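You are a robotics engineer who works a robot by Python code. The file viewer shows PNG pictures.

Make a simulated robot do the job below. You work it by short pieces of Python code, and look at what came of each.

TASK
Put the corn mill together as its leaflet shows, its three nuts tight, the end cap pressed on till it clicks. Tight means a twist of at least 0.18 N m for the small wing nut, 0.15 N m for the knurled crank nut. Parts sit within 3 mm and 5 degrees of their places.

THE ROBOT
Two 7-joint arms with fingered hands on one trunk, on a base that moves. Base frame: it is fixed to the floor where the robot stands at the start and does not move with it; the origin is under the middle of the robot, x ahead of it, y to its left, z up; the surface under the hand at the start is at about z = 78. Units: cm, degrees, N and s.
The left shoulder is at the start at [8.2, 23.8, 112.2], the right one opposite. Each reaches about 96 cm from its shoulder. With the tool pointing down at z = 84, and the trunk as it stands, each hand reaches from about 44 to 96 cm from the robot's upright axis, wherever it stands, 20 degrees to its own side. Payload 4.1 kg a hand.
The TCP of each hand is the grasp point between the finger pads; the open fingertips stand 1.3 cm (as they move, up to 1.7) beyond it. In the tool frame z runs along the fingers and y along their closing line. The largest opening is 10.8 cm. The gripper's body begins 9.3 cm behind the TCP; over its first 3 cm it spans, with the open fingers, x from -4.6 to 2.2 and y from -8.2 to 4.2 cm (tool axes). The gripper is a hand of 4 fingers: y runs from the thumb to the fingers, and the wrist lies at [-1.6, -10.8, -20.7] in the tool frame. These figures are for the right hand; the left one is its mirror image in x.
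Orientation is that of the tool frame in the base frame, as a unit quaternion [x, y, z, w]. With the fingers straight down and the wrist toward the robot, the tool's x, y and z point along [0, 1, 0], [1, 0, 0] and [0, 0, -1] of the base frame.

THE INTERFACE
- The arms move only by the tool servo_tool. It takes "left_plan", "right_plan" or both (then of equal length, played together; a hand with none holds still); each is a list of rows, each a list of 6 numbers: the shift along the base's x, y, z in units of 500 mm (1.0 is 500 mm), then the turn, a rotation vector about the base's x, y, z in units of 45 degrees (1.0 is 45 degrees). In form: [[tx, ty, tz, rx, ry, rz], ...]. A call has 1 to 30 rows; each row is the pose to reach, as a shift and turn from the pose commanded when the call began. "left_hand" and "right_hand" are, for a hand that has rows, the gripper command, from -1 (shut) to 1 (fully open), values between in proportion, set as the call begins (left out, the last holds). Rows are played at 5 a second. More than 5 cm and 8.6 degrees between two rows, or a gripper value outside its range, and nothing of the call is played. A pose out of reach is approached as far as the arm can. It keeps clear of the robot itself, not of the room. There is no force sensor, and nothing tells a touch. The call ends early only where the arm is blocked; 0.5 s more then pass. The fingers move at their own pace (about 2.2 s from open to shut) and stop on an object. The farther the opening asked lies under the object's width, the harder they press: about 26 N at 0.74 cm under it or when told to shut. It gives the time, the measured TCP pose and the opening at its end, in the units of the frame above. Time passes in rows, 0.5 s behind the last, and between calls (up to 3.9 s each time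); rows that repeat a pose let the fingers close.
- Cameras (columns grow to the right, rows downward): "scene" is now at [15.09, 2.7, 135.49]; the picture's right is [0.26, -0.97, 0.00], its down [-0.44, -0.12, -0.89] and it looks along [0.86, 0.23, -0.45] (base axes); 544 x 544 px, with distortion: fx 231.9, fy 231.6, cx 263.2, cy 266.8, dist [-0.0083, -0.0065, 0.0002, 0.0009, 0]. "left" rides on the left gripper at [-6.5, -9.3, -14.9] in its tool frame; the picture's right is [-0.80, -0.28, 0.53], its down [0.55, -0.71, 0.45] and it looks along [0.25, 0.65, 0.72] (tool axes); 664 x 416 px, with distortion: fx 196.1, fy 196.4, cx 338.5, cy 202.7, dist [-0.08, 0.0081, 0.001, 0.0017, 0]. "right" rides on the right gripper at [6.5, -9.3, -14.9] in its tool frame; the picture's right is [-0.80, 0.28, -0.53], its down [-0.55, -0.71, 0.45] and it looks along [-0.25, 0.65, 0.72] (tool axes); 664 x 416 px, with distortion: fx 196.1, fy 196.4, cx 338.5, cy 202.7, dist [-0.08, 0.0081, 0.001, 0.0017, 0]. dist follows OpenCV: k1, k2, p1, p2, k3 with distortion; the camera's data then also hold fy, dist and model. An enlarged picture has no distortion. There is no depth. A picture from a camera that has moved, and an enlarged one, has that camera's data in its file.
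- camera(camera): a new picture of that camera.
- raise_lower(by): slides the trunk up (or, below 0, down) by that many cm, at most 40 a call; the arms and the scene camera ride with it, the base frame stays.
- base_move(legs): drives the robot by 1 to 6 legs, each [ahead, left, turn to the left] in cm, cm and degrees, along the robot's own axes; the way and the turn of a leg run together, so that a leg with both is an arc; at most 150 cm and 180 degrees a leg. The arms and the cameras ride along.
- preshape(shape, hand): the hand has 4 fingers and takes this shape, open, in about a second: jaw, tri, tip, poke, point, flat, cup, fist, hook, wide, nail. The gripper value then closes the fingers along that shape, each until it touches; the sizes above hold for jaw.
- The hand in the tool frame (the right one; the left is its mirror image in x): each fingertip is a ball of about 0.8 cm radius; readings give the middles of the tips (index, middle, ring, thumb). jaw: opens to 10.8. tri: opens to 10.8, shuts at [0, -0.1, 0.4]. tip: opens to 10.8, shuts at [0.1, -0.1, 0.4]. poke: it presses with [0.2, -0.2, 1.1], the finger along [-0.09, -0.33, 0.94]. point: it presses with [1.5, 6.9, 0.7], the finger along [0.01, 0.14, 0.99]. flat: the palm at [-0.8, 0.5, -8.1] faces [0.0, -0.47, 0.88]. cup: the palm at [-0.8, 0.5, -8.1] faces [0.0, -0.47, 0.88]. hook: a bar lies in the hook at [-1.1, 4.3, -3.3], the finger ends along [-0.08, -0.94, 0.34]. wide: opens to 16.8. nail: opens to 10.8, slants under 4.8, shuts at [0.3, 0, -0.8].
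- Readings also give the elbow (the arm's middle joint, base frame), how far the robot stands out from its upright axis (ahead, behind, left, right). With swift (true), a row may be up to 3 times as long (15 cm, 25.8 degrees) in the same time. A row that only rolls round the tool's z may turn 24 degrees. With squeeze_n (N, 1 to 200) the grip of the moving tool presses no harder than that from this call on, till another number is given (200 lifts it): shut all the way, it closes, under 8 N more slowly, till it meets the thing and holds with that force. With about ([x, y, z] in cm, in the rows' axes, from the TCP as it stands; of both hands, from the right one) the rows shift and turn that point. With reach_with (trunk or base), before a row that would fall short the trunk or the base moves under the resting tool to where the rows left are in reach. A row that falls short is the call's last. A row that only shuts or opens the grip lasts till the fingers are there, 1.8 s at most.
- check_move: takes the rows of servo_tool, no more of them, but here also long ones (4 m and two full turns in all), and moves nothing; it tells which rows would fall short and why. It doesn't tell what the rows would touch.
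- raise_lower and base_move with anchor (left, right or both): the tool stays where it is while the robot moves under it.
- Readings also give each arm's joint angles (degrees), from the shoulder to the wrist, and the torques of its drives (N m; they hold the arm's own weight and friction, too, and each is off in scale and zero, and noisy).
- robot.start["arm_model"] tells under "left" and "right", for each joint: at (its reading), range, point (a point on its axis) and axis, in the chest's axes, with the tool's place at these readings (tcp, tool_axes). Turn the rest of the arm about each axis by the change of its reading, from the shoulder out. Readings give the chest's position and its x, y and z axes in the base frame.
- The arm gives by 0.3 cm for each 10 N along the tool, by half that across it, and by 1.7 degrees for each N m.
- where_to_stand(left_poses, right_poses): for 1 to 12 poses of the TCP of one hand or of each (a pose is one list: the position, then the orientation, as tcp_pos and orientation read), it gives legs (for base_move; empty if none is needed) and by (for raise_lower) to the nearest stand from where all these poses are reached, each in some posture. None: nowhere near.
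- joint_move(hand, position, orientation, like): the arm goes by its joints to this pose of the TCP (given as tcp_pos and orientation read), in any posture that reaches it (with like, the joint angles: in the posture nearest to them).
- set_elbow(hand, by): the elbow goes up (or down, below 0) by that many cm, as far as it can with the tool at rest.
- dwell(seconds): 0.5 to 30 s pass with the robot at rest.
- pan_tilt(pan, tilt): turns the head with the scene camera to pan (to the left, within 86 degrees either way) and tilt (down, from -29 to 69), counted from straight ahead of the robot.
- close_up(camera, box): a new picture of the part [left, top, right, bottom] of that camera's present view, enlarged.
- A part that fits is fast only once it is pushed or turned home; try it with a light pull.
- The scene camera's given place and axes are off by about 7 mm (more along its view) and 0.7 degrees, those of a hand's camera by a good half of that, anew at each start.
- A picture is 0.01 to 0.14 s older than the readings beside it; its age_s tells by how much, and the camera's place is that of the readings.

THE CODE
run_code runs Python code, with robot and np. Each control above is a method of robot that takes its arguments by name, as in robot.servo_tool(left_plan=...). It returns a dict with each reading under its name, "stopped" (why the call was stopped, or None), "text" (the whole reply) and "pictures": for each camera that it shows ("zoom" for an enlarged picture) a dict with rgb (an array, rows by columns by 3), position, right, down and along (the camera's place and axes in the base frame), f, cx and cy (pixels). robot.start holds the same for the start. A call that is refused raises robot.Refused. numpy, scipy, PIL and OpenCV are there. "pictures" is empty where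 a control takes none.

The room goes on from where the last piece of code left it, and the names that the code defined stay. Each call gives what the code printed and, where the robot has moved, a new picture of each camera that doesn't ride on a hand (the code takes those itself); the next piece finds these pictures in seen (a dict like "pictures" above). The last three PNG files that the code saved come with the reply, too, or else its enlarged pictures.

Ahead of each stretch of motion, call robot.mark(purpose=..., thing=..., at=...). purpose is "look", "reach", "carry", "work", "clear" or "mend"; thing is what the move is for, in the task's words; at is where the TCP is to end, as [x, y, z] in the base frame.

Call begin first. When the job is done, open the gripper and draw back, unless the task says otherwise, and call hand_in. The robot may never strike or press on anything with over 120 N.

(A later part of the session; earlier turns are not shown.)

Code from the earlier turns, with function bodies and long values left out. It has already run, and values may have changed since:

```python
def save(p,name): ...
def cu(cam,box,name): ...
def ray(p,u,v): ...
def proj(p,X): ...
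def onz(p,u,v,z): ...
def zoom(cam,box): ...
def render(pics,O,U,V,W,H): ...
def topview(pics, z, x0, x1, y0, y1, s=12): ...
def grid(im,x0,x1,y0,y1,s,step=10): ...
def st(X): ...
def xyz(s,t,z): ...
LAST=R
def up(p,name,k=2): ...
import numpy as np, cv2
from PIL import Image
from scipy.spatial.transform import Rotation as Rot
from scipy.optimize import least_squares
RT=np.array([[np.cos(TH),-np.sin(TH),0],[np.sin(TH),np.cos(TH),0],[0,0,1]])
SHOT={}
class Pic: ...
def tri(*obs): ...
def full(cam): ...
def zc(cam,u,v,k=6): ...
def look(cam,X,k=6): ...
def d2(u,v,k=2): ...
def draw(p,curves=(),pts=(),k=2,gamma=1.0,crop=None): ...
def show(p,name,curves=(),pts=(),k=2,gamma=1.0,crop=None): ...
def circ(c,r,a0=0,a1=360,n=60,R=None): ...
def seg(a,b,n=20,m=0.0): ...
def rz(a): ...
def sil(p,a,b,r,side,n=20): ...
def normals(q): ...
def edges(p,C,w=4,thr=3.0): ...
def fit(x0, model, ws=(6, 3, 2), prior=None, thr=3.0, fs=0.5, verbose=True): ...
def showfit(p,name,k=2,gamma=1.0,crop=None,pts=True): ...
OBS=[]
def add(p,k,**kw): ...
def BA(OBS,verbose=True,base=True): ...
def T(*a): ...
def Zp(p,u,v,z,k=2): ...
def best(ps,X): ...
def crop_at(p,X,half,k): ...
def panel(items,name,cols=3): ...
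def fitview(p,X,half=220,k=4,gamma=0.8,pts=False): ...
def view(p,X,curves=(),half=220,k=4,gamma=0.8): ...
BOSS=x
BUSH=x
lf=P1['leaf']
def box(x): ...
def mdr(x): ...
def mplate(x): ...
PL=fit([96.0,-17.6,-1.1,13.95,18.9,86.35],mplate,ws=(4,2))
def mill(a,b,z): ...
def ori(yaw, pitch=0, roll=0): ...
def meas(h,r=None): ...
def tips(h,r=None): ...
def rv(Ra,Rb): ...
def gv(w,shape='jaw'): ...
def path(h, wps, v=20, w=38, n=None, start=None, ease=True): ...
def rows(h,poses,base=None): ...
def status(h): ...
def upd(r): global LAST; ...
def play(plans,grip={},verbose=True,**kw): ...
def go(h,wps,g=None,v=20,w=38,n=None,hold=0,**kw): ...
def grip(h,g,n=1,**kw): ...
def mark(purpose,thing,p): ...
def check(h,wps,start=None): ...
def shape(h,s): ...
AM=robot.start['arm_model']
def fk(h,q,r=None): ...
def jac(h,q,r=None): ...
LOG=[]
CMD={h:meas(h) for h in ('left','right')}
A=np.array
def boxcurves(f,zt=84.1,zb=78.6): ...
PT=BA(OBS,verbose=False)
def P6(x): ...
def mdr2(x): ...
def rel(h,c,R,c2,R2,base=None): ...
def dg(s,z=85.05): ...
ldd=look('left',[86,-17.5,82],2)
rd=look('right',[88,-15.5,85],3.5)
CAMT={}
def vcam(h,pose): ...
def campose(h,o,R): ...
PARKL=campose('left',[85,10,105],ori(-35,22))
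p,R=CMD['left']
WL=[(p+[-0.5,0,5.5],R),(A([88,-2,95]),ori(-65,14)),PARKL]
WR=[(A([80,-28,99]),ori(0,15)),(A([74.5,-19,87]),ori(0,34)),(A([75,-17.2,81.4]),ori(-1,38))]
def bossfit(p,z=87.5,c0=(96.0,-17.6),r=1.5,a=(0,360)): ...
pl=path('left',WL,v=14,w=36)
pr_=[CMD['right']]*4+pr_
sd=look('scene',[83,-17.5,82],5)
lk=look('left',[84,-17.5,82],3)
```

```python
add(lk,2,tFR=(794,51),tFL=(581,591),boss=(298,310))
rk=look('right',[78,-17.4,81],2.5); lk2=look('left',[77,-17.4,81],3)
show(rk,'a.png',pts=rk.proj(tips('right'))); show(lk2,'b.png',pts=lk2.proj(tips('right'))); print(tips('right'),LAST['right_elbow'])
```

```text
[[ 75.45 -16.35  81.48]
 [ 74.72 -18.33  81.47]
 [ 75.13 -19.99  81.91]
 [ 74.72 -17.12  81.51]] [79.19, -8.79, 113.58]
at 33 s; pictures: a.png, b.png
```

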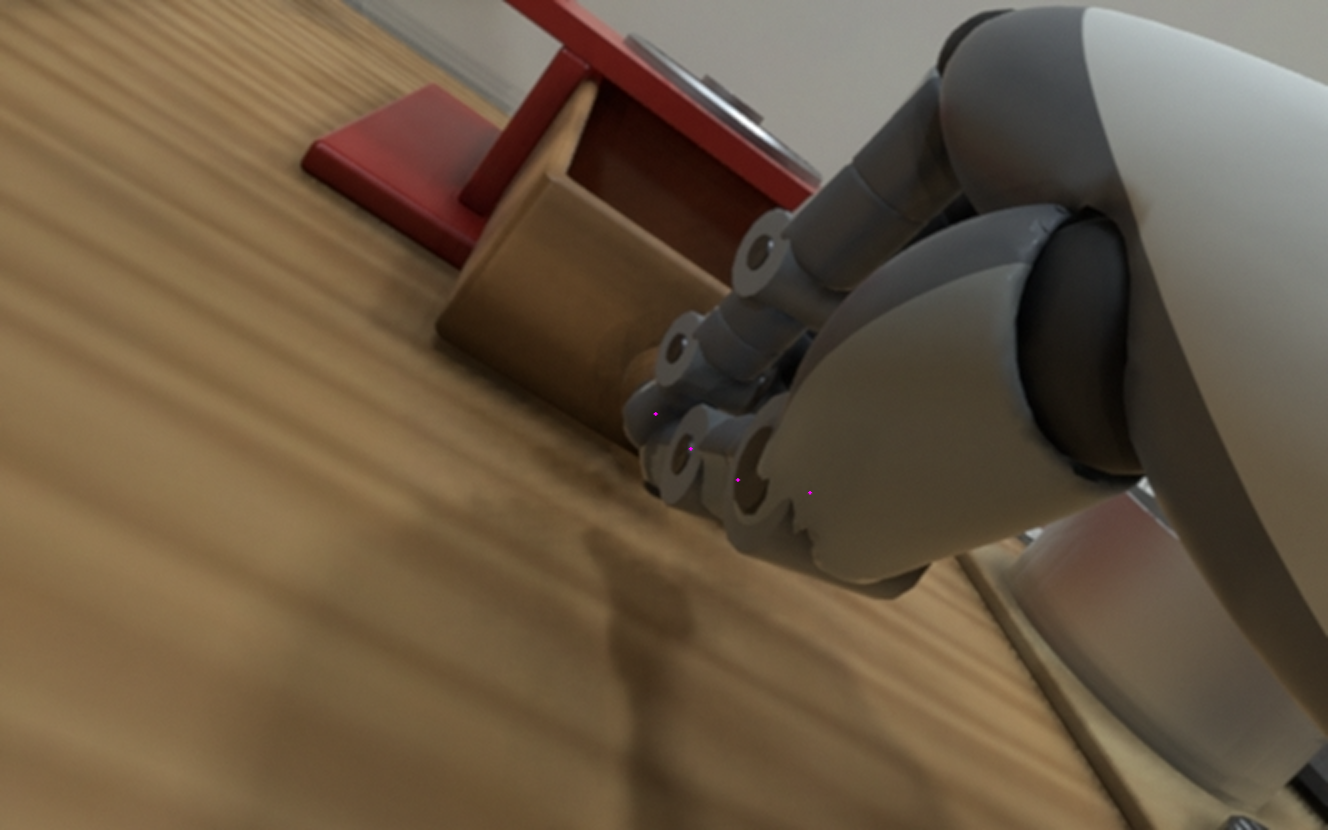

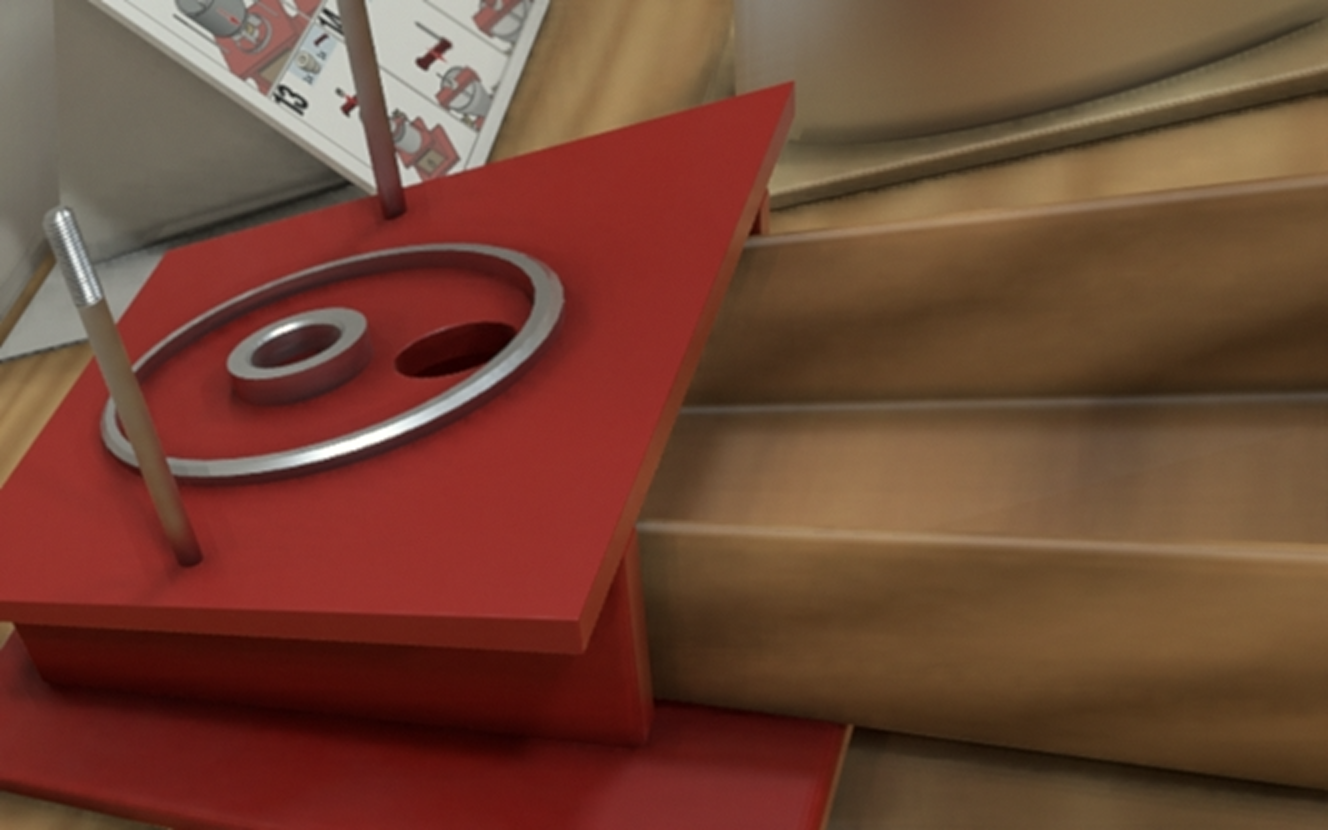

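```python
mark('work','drawer',[85.0,-17.4,81.7])
R=CMD['right'][1]
go('right',[(A([76.3,-17.15,80.6]),R),(A([78,-17.2,80.9]),R),(A([80.5,-17.25,81.6]),R),(A([84.6,-17.3,81.7]),R)],v=4.5)
print(tips('right'))
rk=look('right',[88,-15,82],3.5); lk2=look('left',[88,-17.4,82],4)
show(rk,'a.png',gamma=0.7); show(lk2,'b.png',pts=lk2.proj(tips('right')),gamma=0.7)
```

```text
right t36.2 tcp [ 84.64 -17.29  81.93] err [0.04 0.01 0.23] rot err [-0.26  0.03  0.42] w 0.0 q [106.1, 13.3, -122.1, 110.1, -155.0, 92.3, -34.1] stopped None
[[ 85.44 -16.34  81.91]
 [ 84.27 -18.39  81.72]
 [ 84.91 -19.98  82.16]
 [ 84.67 -17.05  81.81]]
at 36 s; pictures: scene, a.png, b.png
```

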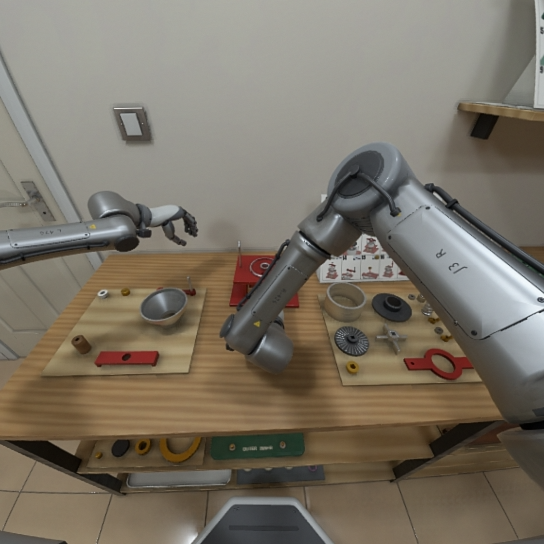

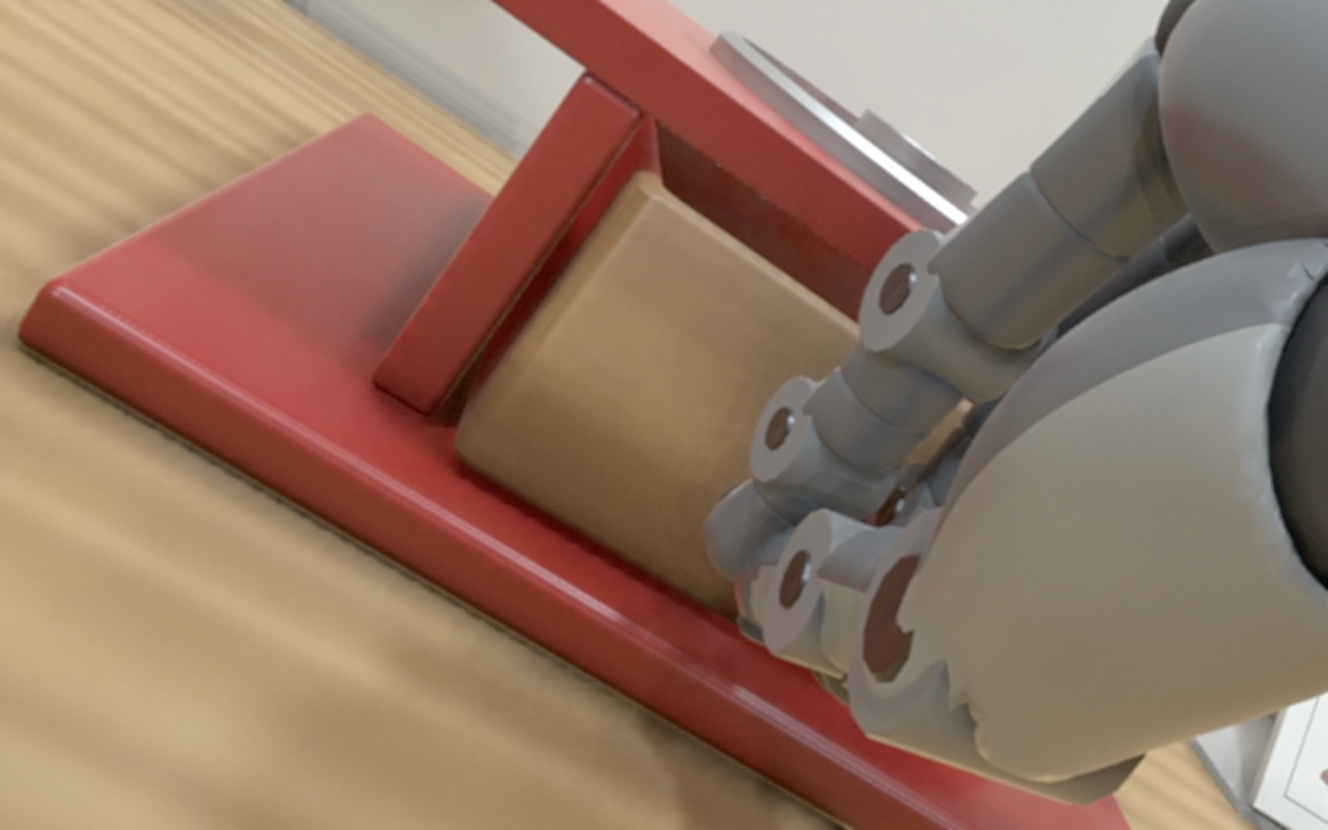

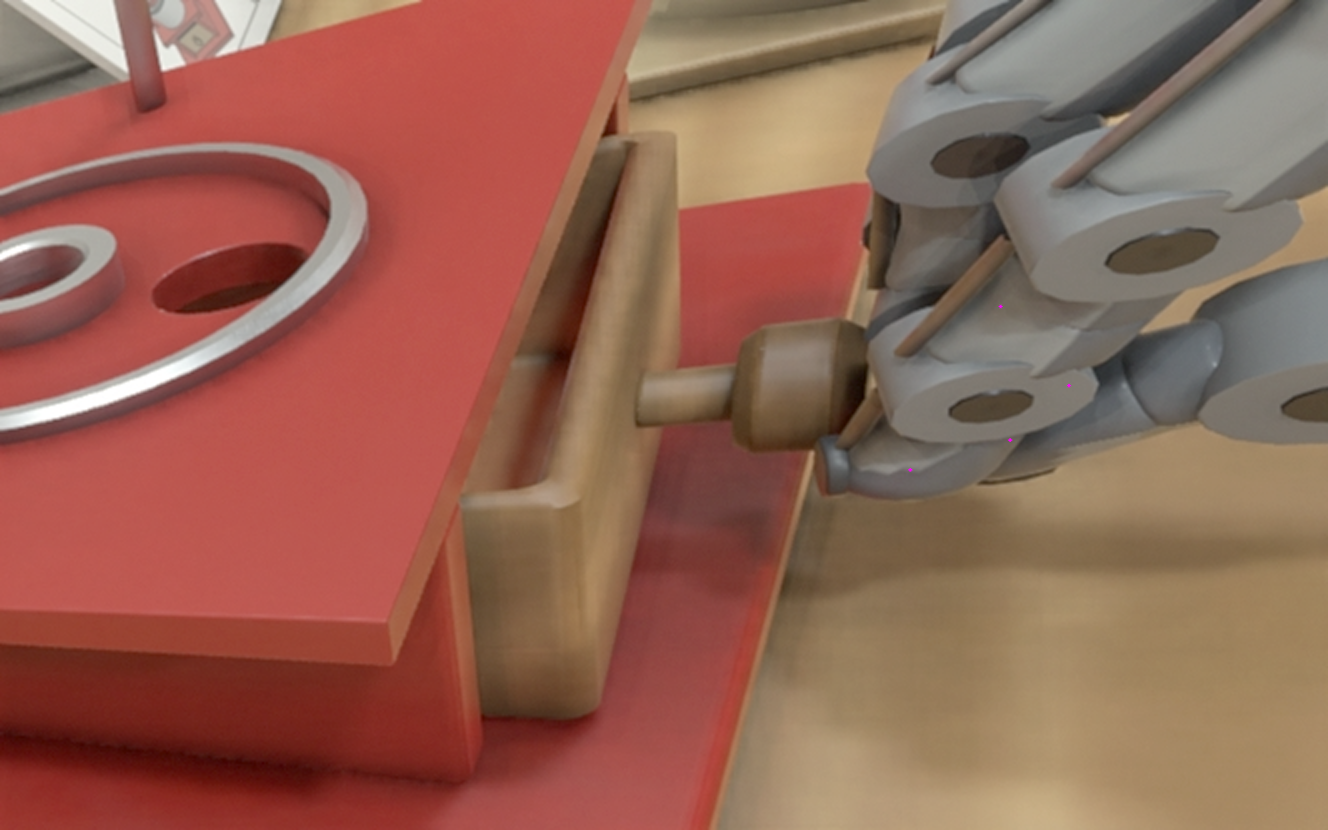

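```python
def onplane(p,u,v,P,n,k=2):
    o,d=p.ray(*d2(u,v,k)); return o+d*((A(P)-o)@n)/(d@n)
def tomill(X): return rz(-PL[2])@(A(X)-[PL[0],PL[1],0])
print('front',tomill(onplane(lk2,603,705,mill(0,5.1,0),A([0,1.,0]))),'knob',[tomill(onplane(lk2,u,v,mill(0,0,0),A([0,1.,0]))) for u,v in [(645,400),(733,395),(868,385)]])
H=cv2.getPerspectiveTransform(np.float32([[880+499,1160+177],[880+874,1160+166],[880+846,1160+493],[880+472,1160+502]]),np.float32([[50,50],[50+22*40,50],[50+22*40,50+19*40],[50,50+19*40]]))
im=cv2.warpPerspective(draw(lf,k=4,gamma=0.6),H,(1000,880),flags=cv2.INTER_CUBIC); Image.fromarray(im).save('a.png')
```

```text
front [-8.23  4.95 80.11] knob [array([-7.99, -0.14, 82.69]), array([-8.88, -0.16, 82.66]), array([-10.11,  -0.18,  82.66])]
at 36 s; pictures: a.png
```

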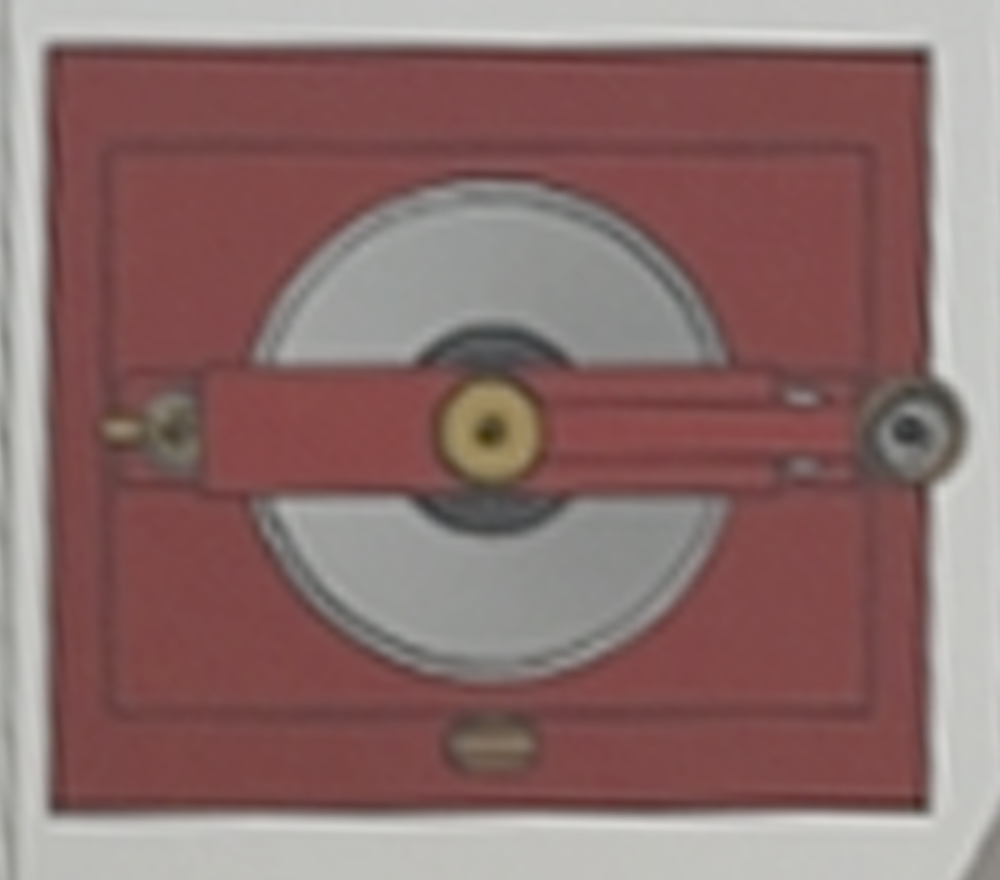

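```python
p,R=CMD['right']
mark('work','drawer',p+[1.8,0,0])
go('right',[(p+[1.8,-0.03,0],R)],v=2.5)
print(tips('right'))
lk3=look('left',[88,-17.4,82],6); print(bossfit(look('left',BOSS[:3])),bossfit(lk))
show(lk3,'b.png',[seg(mill(a,-.1,81),mill(a,-.1,84.3)) for a in (-7.15,-8.45)],gamma=0.7)
```

```text
right t37.7 tcp [ 86.23 -17.24  81.81] err [-0.17  0.09  0.11] rot err [-0.19  0.21  0.34] w 0.0 q [106.0, 13.9, -122.4, 107.7, -155.4, 89.5, -35.1] stopped None
[[ 87.03 -16.29  81.79]
 [ 85.82 -18.33  81.53]
 [ 86.5  -19.94  82.04]
 [ 86.26 -17.    81.69]]
[ 95.99 -17.49] [ 96.02 -17.99]
at 38 s; pictures: scene, b.png
```

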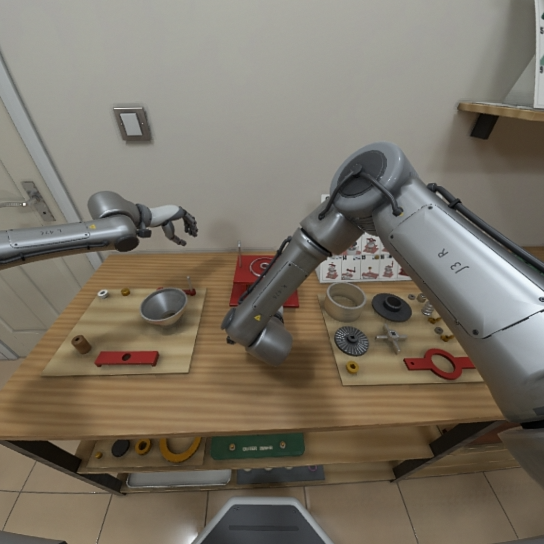

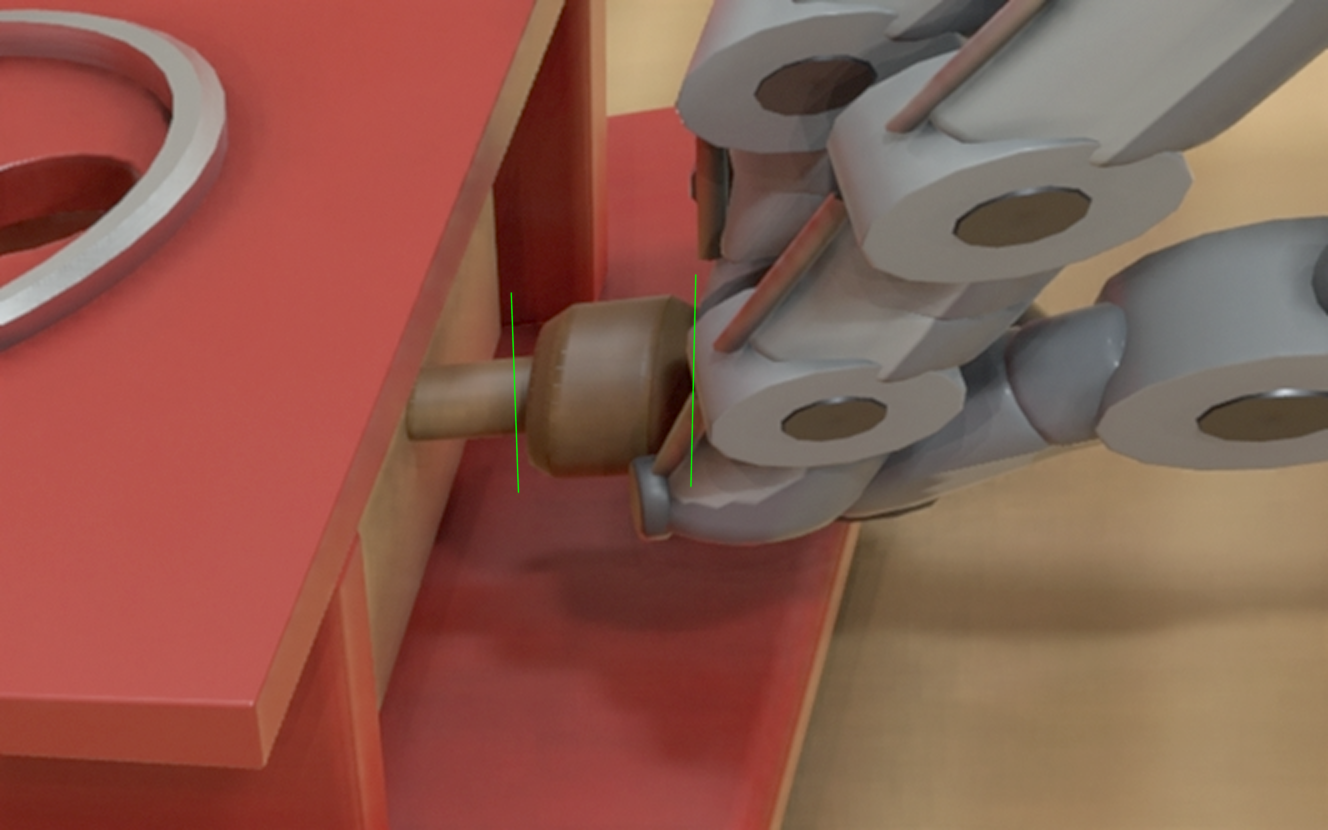

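```python
p,R=CMD['right']
go('right',[(p+[0.3,0,0],R)],n=2)
lk3=look('left',[88,-17.4,82],6); v1=draw(lk3,[seg(mill(a,-.1,81),mill(a,-.1,84.3)) for a in (-7.15,-8.45)],k=1,gamma=0.7)
W=[(p+[-3.5,0,0.6],R),(A([76,-26,89]),ori(25,18)),(A([66.0,-38.55,87]),ori(65))]
r=check('right',W+[(A([66.0,-38.55,80.9]),ori(65))])
if 'every row' in r['text']:
    mark('reach','bronze bush',[66,-38.55,80.9])
    go('right',W,g=gv(5),v=14,w=36)
    shape('right','tri')
    lk3=look('left',[88,-17.4,82],6); v2=draw(lk3,[seg(mill(a,-.1,81),mill(a,-.1,84.3)) for a in (-7.15,-8.45)],k=1,gamma=0.7)
    panel([v1,v2],'a.png')
    rb2=look('right',[66,-38.55,80.85],4); show(rb2,'b.png',[circ(BUSH[:3],1.39)])
```

```text
right t38.6 tcp [ 86.23 -17.29  81.8 ] err [-0.47  0.04  0.1 ] rot err [-0.17  0.09  0.45] w 0.0 q [105.9, 14.0, -122.5, 107.4, -155.6, 89.0, -35.2] stopped None
6 rows: right hand would fall short: row 5 (row 5: joint 3, 5 at its end (1 is at the shoulder); short by 1.1 cm and 3.0 degrees; another posture of the arm reaches the last pose; with reach_with the robot looks for a place from which the rows are in reach)
right fingertips at the last pose, as now bent (base frame): [[74.6, -11.1, 80.6], [76.6, -12.3, 81.2], [78.2, -11.5, 81.1], [75.2, -11.7, 81.0]]
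at 39 s; pictures: scene, 260_zoom.png
```

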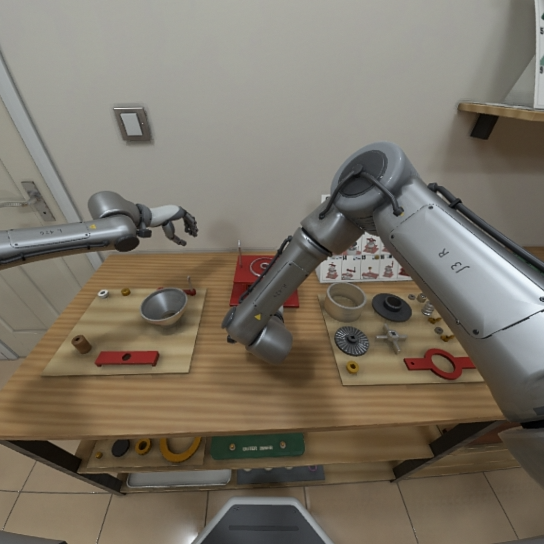

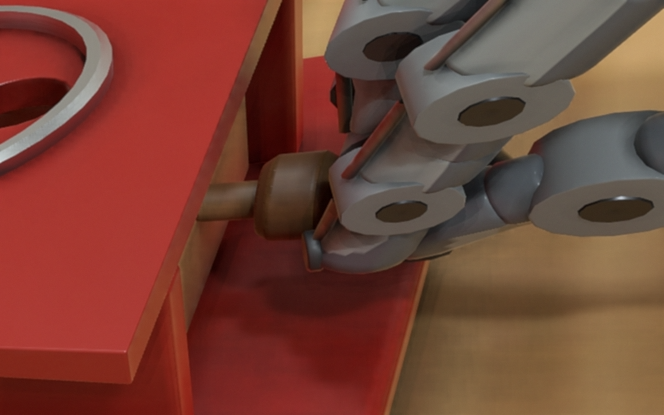

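```python
def ik(h,p,R,q0,elbow_z=None,wq=0.02,r=None):
    lim=A(AM[h]['range']); q0=A(q0,float)
    def res(q):
        pp,RR,P,_=fk(h,q,r); e=[pp-p,rv(RR,R)*0.5,wq*(q-q0)*0.1]
        if elbow_z is not None: e.append([0.1*(P[3][2]-elbow_z)])
        return np.concatenate(e)
    s=least_squares(res,np.clip(q0,lim[:,0]+1,lim[:,1]-1),bounds=(lim[:,0],lim[:,1])); q=s.x
    pp,RR,P,_=fk(h,q,r); return q,np.linalg.norm(pp-p),np.linalg.norm(rv(RR,R)),P[3]
nat=[70,65,-70,100,70,-60,30]
for nm,p,Rr in [('bush65',[66,-38.5,81],ori(65)),('bush65h',[66,-38.5,95],ori(65)),('bush30',[66,-38.5,81],ori(30)),('mill45',[96,-17.6,89],ori(45)),('mill90',[96,-17.6,89],ori(90)),('mill0',[96,-17.6,89],ori(0)),('mill-45',[96,-17.6,96],ori(-45)),('mill-70',[96,-17.6,96],ori(-70)),('shaft0',[89.5,-67.6,95],ori(0)),('nut0',[74,-66,80],ori(0))]:
    for ez in (105,115):
        q,e1,e2,el=ik('right',A(p),Rr,nat,ez); print(nm,ez,q.round(),round(e1,2),round(e2,1),el.round())
```

```text
bush65 105 [ 30.  77. -50. 144.  63. -49.   8.] 0.0 0.0 [ 43. -77. 105.]
bush65 115 [ 61.  85. -91. 143.  50. -30.  22.] 0.0 0.0 [ 47. -76. 115.]
bush65h 105 [ 31.  69. -14. 144.  92. -76.   7.] 1.19 1.9 [ 46. -75. 103.]
bush65h 115 [ 38.  80. -26. 144.  94. -63.   6.] 1.31 2.2 [ 45. -77. 110.]
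bush30 105 [  85.   79. -130.  144.   -1.  -43.   98.] 0.54 0.5 [ 52. -73. 120.]
bush30 115 [  90.   78. -135.  144.   -4.  -43.  102.] 0.22 0.2 [ 53. -72. 121.]
mill45 105 [ 70.  34. -60.  90.  63. -62.  24.] 0.0 0.0 [ 68. -52. 105.]
mill45 115 [ 86.  40. -86.  91.  73. -44.  33.] 0.0 0.0 [ 68. -53. 115.]
mill90 105 [ 72.  25. -46.  67.  91. -77. -42.] 0.0 0.0 [ 69. -47. 105.]
mill90 115 [ 87.  32. -78.  66. 121. -59. -48.] 0.0 0.0 [ 70. -48. 115.]
mill0 105 [ 73.  29. -67.  92.  41. -83.  76.] 0.0 0.0 [ 69. -49. 105.]
mill0 115 [ 88.  34. -89.  94.  53. -69.  89.] 0.0 0.0 [ 70. -49. 115.]
mill-45 105 [  80.   16.  -59.   77.   41. -115.  106.] 0.04 0.1 [ 70. -39. 108.]
mill-45 115 [  90.   22.  -77.   80.   60. -105.  117.] 0.0 0.0 [ 70. -41. 115.]
mill-70 105 [  92.   14.  -75.   64.   65. -115.  132.] 0.11 0.1 [ 70. -35. 115.]
mill-70 115 [  93.   14.  -76.   64.   67. -114.  133.] 0.0 0.0 [ 70. -35. 115.]
shaft0 105 [ 35.  72. -20. 101.  63. -73.  28.] 0.0 0.0 [ 47. -76. 105.]
shaft0 115 [ 51.  86. -51. 103.  72. -55.  36.] 0.0 0.0 [ 45. -77. 115.]
nut0 105 [ -4.  81. -15. 124.  45. -51.  47.] 0.0 0.0 [ 31. -79. 105.]
nut0 115 [ 14.  97. -47. 124.  36. -34.  67.] 0.0 0.0 [ 35. -80. 115.]
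at 39 s; pictures: none, as the robot has not moved
```

```python
p,R=CMD['right']
W=[(p+[-3.5,0,0.6],R),(A([78,-26,90]),ori(15,18))]
mark('clear','drawer',W[-1][0])
go('right',W,g=gv(5),v=12,w=36)
def trunk(by,**kw):
    before={h:meas(h)[0] for h in CMD}
    r=robot.raise_lower(by=by,**kw); upd(r)
    for h in CMD:
        if kw.get('anchor') not in (h,'both'): CMD[h]=(CMD[h][0]+[0,0,by],CMD[h][1])
        status(h)
    print(LAST['chest position'])
mark('reach','bronze bush',[66,-38.55,80.9])
trunk(10)
q0=A(LAST['right_joint angles'])
for yaw in (50,65,80):
    q1,e1,e2,el=ik('right',A([66,-38.55,91]),ori(yaw),nat,115); print(yaw,q1.round(),e1,el)
    print(A([fk('right',q0+(q1-q0)*a)[0] for a in np.linspace(0,1,9)]).round().tolist())
lk3=look('left',[88,-17.4,82],6); show(lk3,'a.png',[seg(mill(a,-.1,81),mill(a,-.1,84.3)) for a in (-7.15,-8.45)],k=1,gamma=0.7)
```

```text
right t40.7 tcp [ 77.87 -26.1   90.23] err [-0.13 -0.1   0.23] rot err [0.19 0.15 0.15] w 4.71 q [121.3, 43.2, -123.9, 132.9, -153.2, 59.7, -48.6] stopped None
left t42.4 tcp [100.46   6.94 104.79] err [ 0.04 -0.28 -0.08] rot err [ 0.06  0.13 -0.18] w 2.72 q [72.3, 69.9, -78.2, 100.1, 66.2, -20.3, 28.6] stopped None
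right t42.4 tcp [ 77.87 -26.09 100.11] err [-0.13 -0.09  0.11] rot err [ 0.18 -0.01  0.14] w 4.71 q [121.2, 43.1, -124.0, 132.9, -153.3, 59.8, -48.4] stopped None
[28.18, -7.65, 121.6]
50 [  67.   85. -104.  144.   24.  -32.   56.] 0.41264738896527275 [ 47.71 -76.06 125.72]
[[78.0, -26.0, 100.0], [67.0, -27.0, 95.0], [58.0, -24.0, 95.0], [54.0, -21.0, 98.0], [56.0, -18.0, 102.0], [61.0, -19.0, 104.0], [66.0, -23.0, 102.0], [69.0, -30.0, 97.0], [66.0, -39.0, 91.0]]
65 [ 30.  77. -50. 144.  63. -49.   8.] 0.04110684016779115 [ 43.44 -77.13 114.94]
[[78.0, -26.0, 100.0], [63.0, -23.0, 94.0], [53.0, -17.0, 98.0], [51.0, -11.0, 108.0], [58.0, -10.0, 115.0], [68.0, -14.0, 116.0], [75.0, -22.0, 110.0], [75.0, -31.0, 99.0], [66.0, -39.0, 91.0]]
80 [ 33.  76. -47. 140.  81. -51. -15.] 0.001118554239646192 [ 44.86 -76.63 115.05]
[[78.0, -26.0, 100.0], [63.0, -23.0, 95.0], [52.0, -16.0, 99.0], [52.0, -10.0, 110.0], [60.0, -9.0, 118.0], [72.0, -14.0, 118.0], [79.0, -23.0, 110.0], [77.0, -32.0, 99.0], [66.0, -39.0, 91.0]]
at 42 s; pictures: scene, a.png
```

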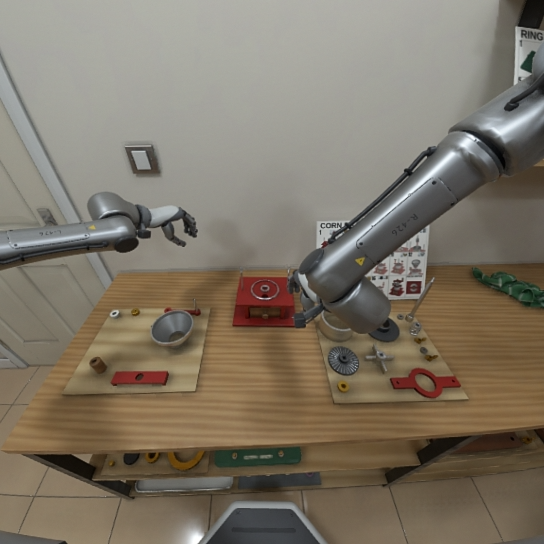

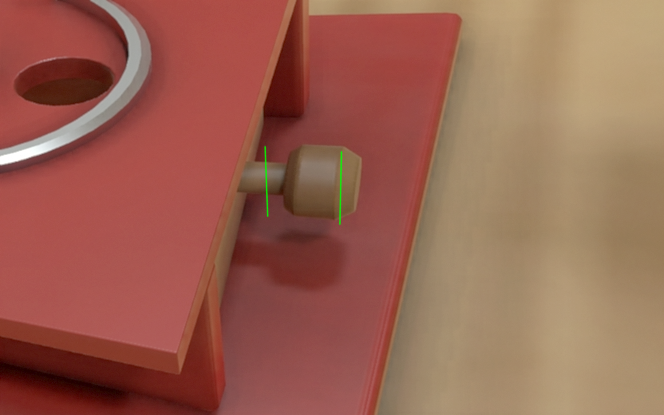

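```python
def plate_curves(PLx=None):
    x=PL if PLx is None else PLx; f=box([*x[:6],0]); z=x[5]
    return [seg(f(1,1,z),f(1,-1,z),m=.05),seg(f(1,1,z),f(-1,1,z),m=.05),seg(f(1,-1,z),f(-1,-1,z),m=.05),seg(f(-1,1,z),f(-1,-1,z),m=.05)]
sm2=look('scene',BOSS[:3]); lm2=look('left',[94,-17.6,86],2.5); lb2=look('left',BOSS[:3])
x=fit(PL[[0,1,2,5]],lambda x:[(p,c) for p in (sm2,lm2) for c in plate_curves([x[0],x[1],x[2],PL[3],PL[4],x[3]])],ws=(6,3,2))
print(bossfit(sm2),bossfit(lb2))
show(lk3,'a.png',plate_curves()+[seg(mill(a,-.1,81),mill(a,-.1,84.3)) for a in (-7.15,-8.45)],k=2,gamma=0.7)
show(sm2,'b.png',plate_curves(),gamma=0.7)
```

```text
fit [ 95.81 -17.73  -0.66  86.7 ] n 149 med px 0.69
[ 96.01 -17.69] [ 95.93 -17.48]
at 42 s; pictures: a.png, b.png
```

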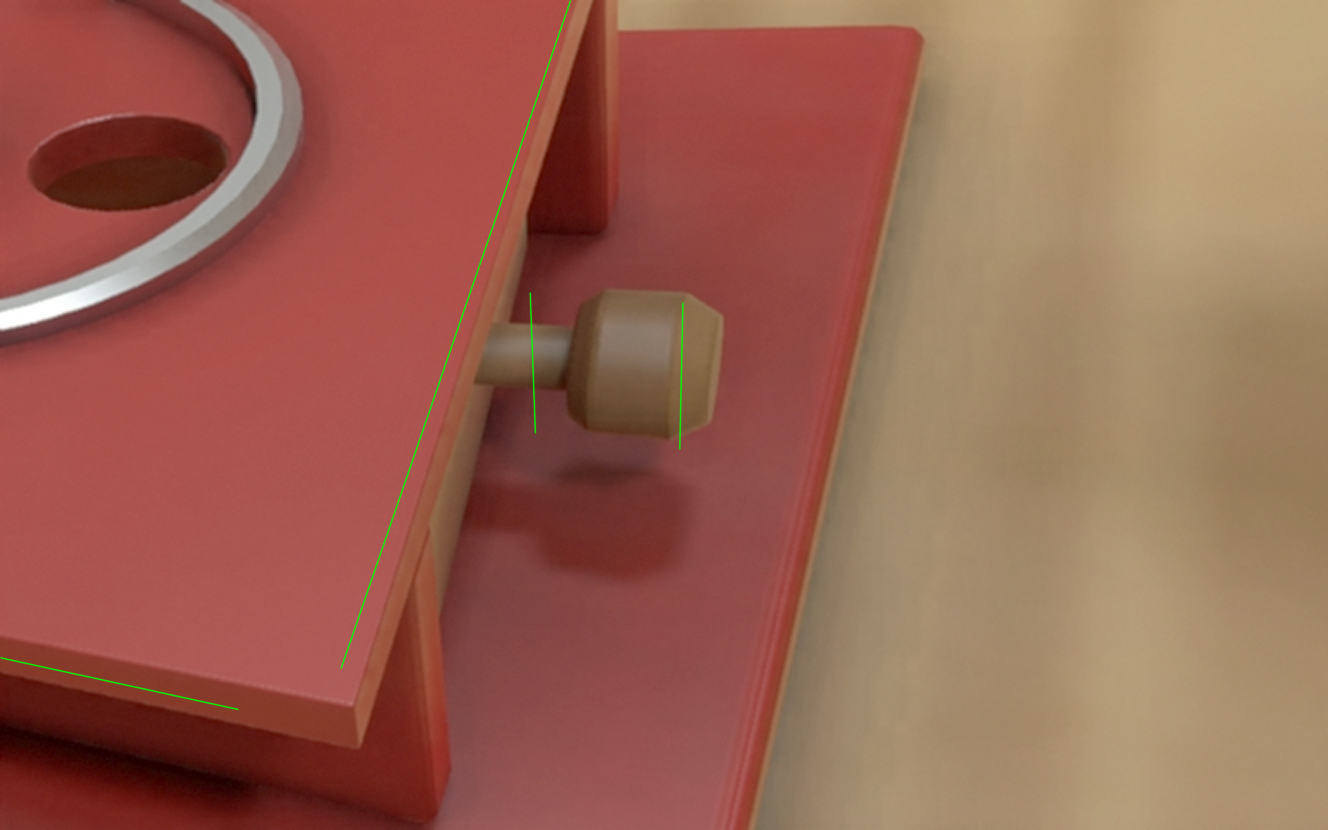

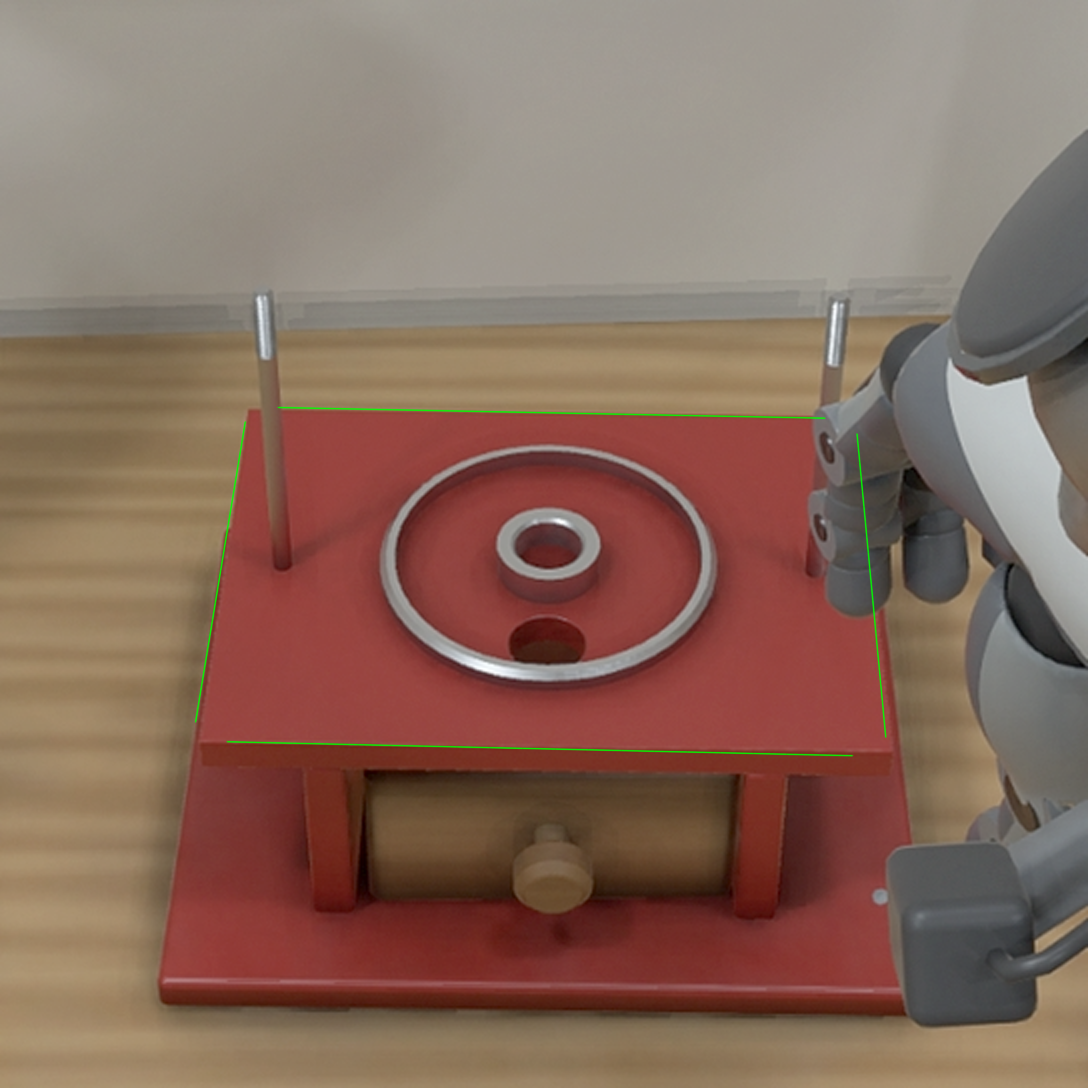

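```python
def reg(ps,curves,ws=(10,5,2),sig=(0.3,0.15),verbose=True):
    # shifts and turns the shot's camera so that the known curves fit
    key=ps[0].shot
    def model(x):
        SHOT[key]=x.copy(); return [(p,c) for p in ps for c in curves]
    x=fit(SHOT.get(key,np.zeros(6)),model,ws=ws,prior=lambda x:np.r_[x[:3]/sig[0],x[3:]/sig[1]],verbose=verbose); SHOT[key]=x; return x
RING=circ(mill(0,0,87.5),1.5)
sv=dict(SHOT)
reg([lm2,lk3],plate_curves()+[RING],ws=(12,6,3,2))
ims=[draw(lk3,plate_curves()+[seg(mill(a,-.1,81),mill(a,-.1,84.3)) for a in (-7.16,-8.48)],k=1,gamma=0.7),draw(lm2,plate_curves()+[RING],k=1,gamma=0.7)]
print('now',[tomill(onplane(lk3,u,v,mill(0,-.1,0),rz(-1)@A([0,1.,0]))) for u,v in [(574,362),(716,367)]])
reg([lk2],plate_curves()+[RING],ws=(12,6,3,2))
ims.append(draw(lk2,plate_curves()+[RING],k=1,gamma=0.7))
print('before last 1.8 push',[tomill(onplane(lk2,u,v,mill(0,-.1,0),rz(-1)@A([0,1.,0]))) for u,v in [(735,395),(868,385)]])
ims.append(v1); panel(ims,'a.png',2)
```

```text
fit [-0.16 -1.04 -0.6   0.67 -0.67  0.34] n 147 med px 0.75
now [array([-7.24, -0.1 , 82.67]), array([-8.43, -0.1 , 82.83])]
fit [-0.01  0.07 -0.13  0.06 -0.03  0.  ] n 73 med px 0.24
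before last 1.8 push [array([-8.89, -0.1 , 82.46]), array([-10.11,  -0.1 ,  82.49])]
at 42 s; pictures: a.png
```

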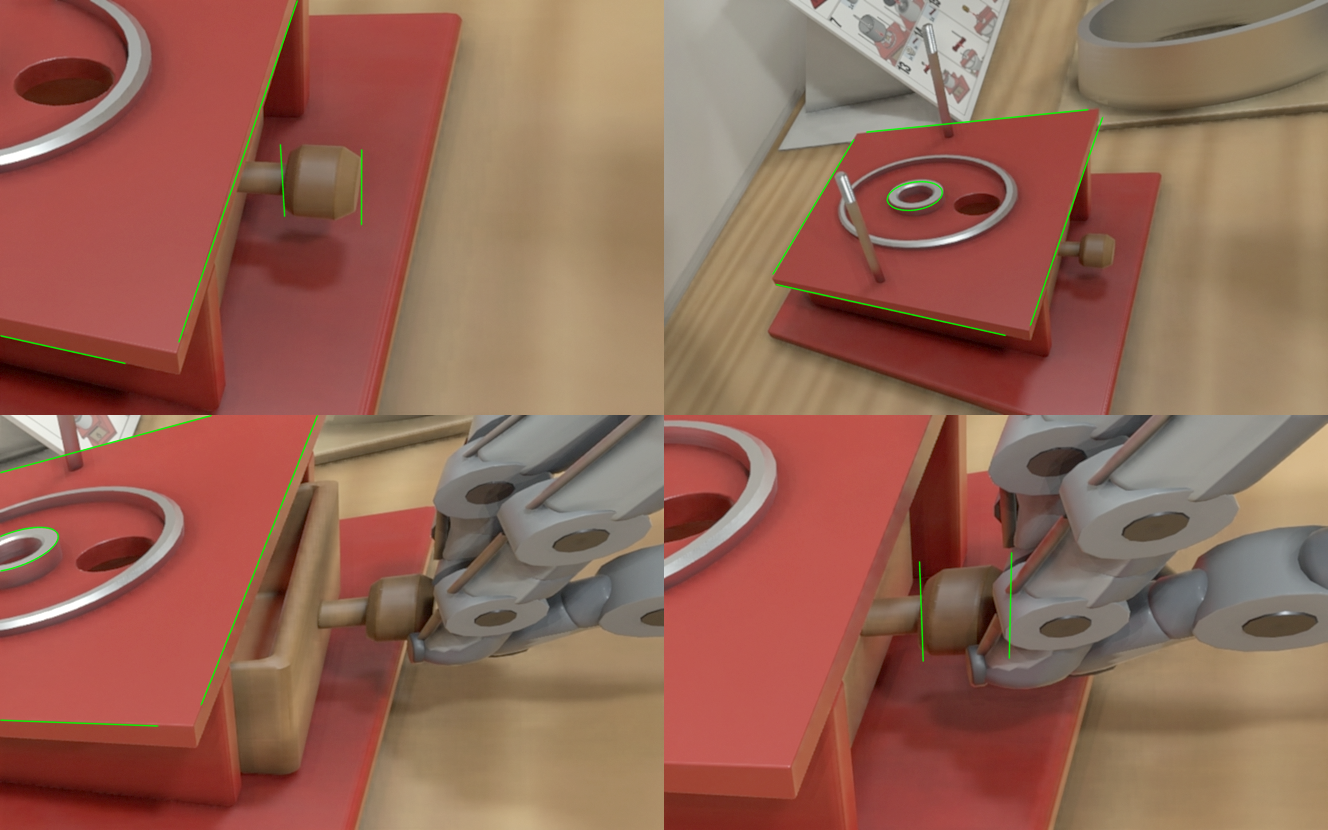

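```python
def regp(obs,sig=(0.3,0.2),verbose=True):
    key=obs[0][0].shot
    def res(x):
        SHOT[key]=x.copy(); return np.r_[np.concatenate([p.proj(X)-A(d2(*uv,k)) for p,X,uv,k in obs]),x[:3]/sig[0],x[3:]/sig[1]]
    s=least_squares(res,np.zeros(6),loss='soft_l1'); SHOT[key]=s.x
    if verbose: print('regp',s.x,res(s.x)[:-6].round(1))
def PC(n): return mill({'B':1,'F':-1}[n[0]]*PL[3]/2,{'L':1,'R':-1}[n[1]]*PL[4]/2,PL[5])
regp([(lm2,PC('BL'),(109,275),1),(lm2,PC('BR'),(192,133),1),(lm2,PC('FR'),(438,110),1),(lm2,PC('FL'),(366,329),1),(lm2,mill(0,0,87.5),(252,195),1),(lk3,PC('FL'),(355,706),2)])
reg([lm2,lk3],plate_curves()+[RING],ws=(2,1.5))
print('now',[tomill(onplane(lk3,u,v,mill(0,-.1,0),rz(-1)@A([0,1.,0]))) for u,v in [(574,362),(716,367)]])
ims=[draw(lk3,plate_curves()+[seg(mill(a,-.1,81),mill(a,-.1,84.3)) for a in (-7.16,-8.48)],k=1,gamma=0.7),draw(lm2,plate_curves()+[RING],k=1,gamma=0.7)]
panel(ims,'a.png',2)
print(lk.o0,lk2.o0,lm2.o0,full('left').o0)
# has the mill moved? compare with fixed things in the scene camera
s3=look('scene',PT['RBL']); s4=look('scene',PT['LBR'])
panel([view(s3,PT['RBL'],[circ(PT['RBL'],0.05)],100,4),view(s4,PT['LBR'],[circ(PT['LBR'],0.05)],100,4)]+[view(sm2,PT[n],[circ(PT[n],0.05)],100,4) for n in ('tBL','tFL','tFR','boss')],'b.png',6)
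```

```text
regp [ 0.32  0.4  -0.14 -0.08  0.   -0.3 ] [ 0.4  2.7  3.5 -0.3 -0.3 -1.1 -0.7  1.2  0.9 -2.3 -0.2  0.1]
fit [ 0.38  0.25 -0.46 -0.2  -0.05 -0.51] n 157 med px 0.29
now [array([-7.35, -0.1 , 82.3 ]), array([-8.57, -0.1 , 82.45])]
[ 84.92   9.8  105.34] [ 85.06   9.73 105.26] [ 84.96   9.88 115.12] [ 84.96   9.88 115.12]
at 42 s; pictures: a.png, b.png
```

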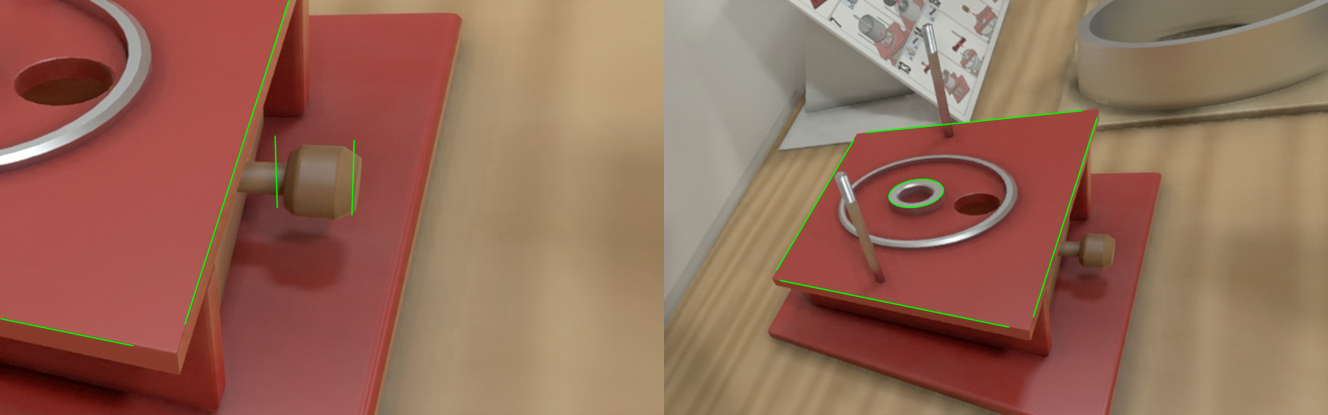

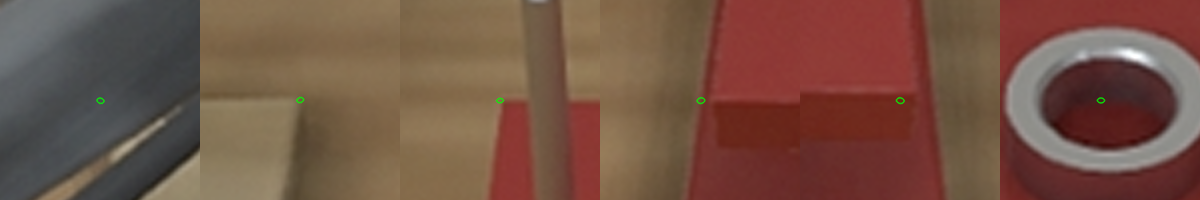

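```python
SHOT.pop(lm2.shot,None)
o=[(lm2,'BL',(109,275),1),(lm2,'BR',(192,133),1),(lm2,'FR',(438,110),1),(lm2,'FL',(366,329),1),(sm2,'BL',(248,410),2),(sm2,'FL',(202,741),2),(sm2,'FR',(892,751),2)]
def res(x):
    PL[[0,1,2]]=x; return np.concatenate([p.proj(PC(n))-A(d2(*uv,k)) for p,n,uv,k in o])
s=least_squares(res,PL[:3].copy()); print(s.x,res(s.x))
x=fit(PL[:3],lambda x:[(p,c) for p in (sm2,lm2) for c in plate_curves([*x,*PL[3:]])+[circ([x[0],x[1],87.5],1.5)]],ws=(2,1.5)); PL[:3]=x
def jmove(h,p,R,like):
    r=robot.joint_move(hand=h,position=[float(a) for a in RT@A(p,float)],orientation=[float(a) for a in Rot.from_matrix(RT@R).as_quat()],like=[float(a) for a in like])
    CMD[h]=(A(p,float),R); upd(r); status(h); print(LAST[h+'_elbow'])
mark('reach','bronze bush',[66,-38.55,80.9])
try:
    jmove('right',[66,-38.55,90],ori(72),[40,78,-60,140,65,-45,5])
except robot.Refused as e: print(e)
```

```text
[ 95.91 -17.84  -0.55] [-0.07  4.11  2.24  1.07 -2.87  0.55 -1.93  2.73  2.32  0.22  0.07  2.4   3.16  3.01]
fit [ 96.03 -17.94  -0.59] n 214 med px 0.52
right t47.8 tcp [ 65.98 -38.5   90.03] err [-0.02  0.05  0.03] rot err [-0.07  0.15  0.07] w 4.72 q [38.4, 79.6, -60.2, 142.3, 67.8, -42.8, 0.1] stopped None
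[69.72, -55.16, 117.96]
at 48 s; pictures: scene
```

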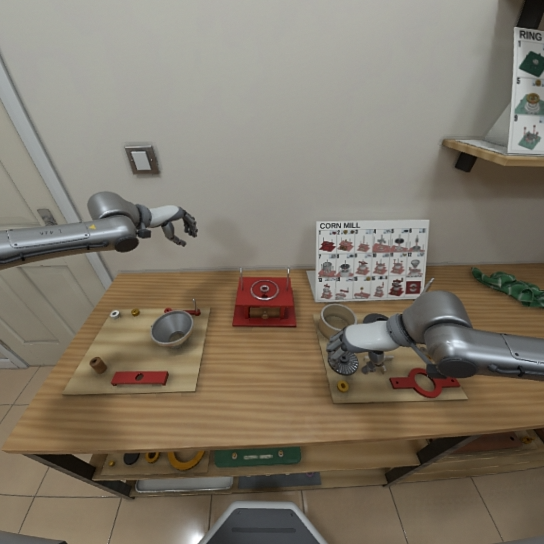

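```python
shape('right','tri')
rb2=look('right',[66,-38.55,80.85],6); sb2=look('scene',[66,-38.55,80.85])
x=fit(BUSH[:3],lambda x:[(p,circ(x[:3],r)) for p in (rb2,sb2) for r in (1.39,0.64)],ws=(12,5,2)); BUSH[:3]=x
for p in (rb2,sb2): OBS.append(('bush',p,p.proj(np.r_[fit(x[:2],lambda y:[(p,circ([y[0],y[1],x[2]],r)) for r in (1.39,0.64)],ws=(4,2)),x[2]])))
show(full('right'),'a.png',[circ(BUSH[:3],1.39)]); show(rb2,'b.png',[circ(BUSH[:3],1.39)],k=1)
```

```text
right tri 10.36 [[0.95, 6.14, 0.47], [-1.08, 6.12, 0.34], [-2.69, -0.78, -5.55], [-0.73, -6.06, 0.24]]
fit [ 65.9  -38.62  80.84] n 226 med px 0.33
fit [ 65.9  -38.62] n 120 med px 0.10
fit [ 66.   -38.61] n 113 med px 0.08
at 49 s; pictures: scene, a.png, b.png
```

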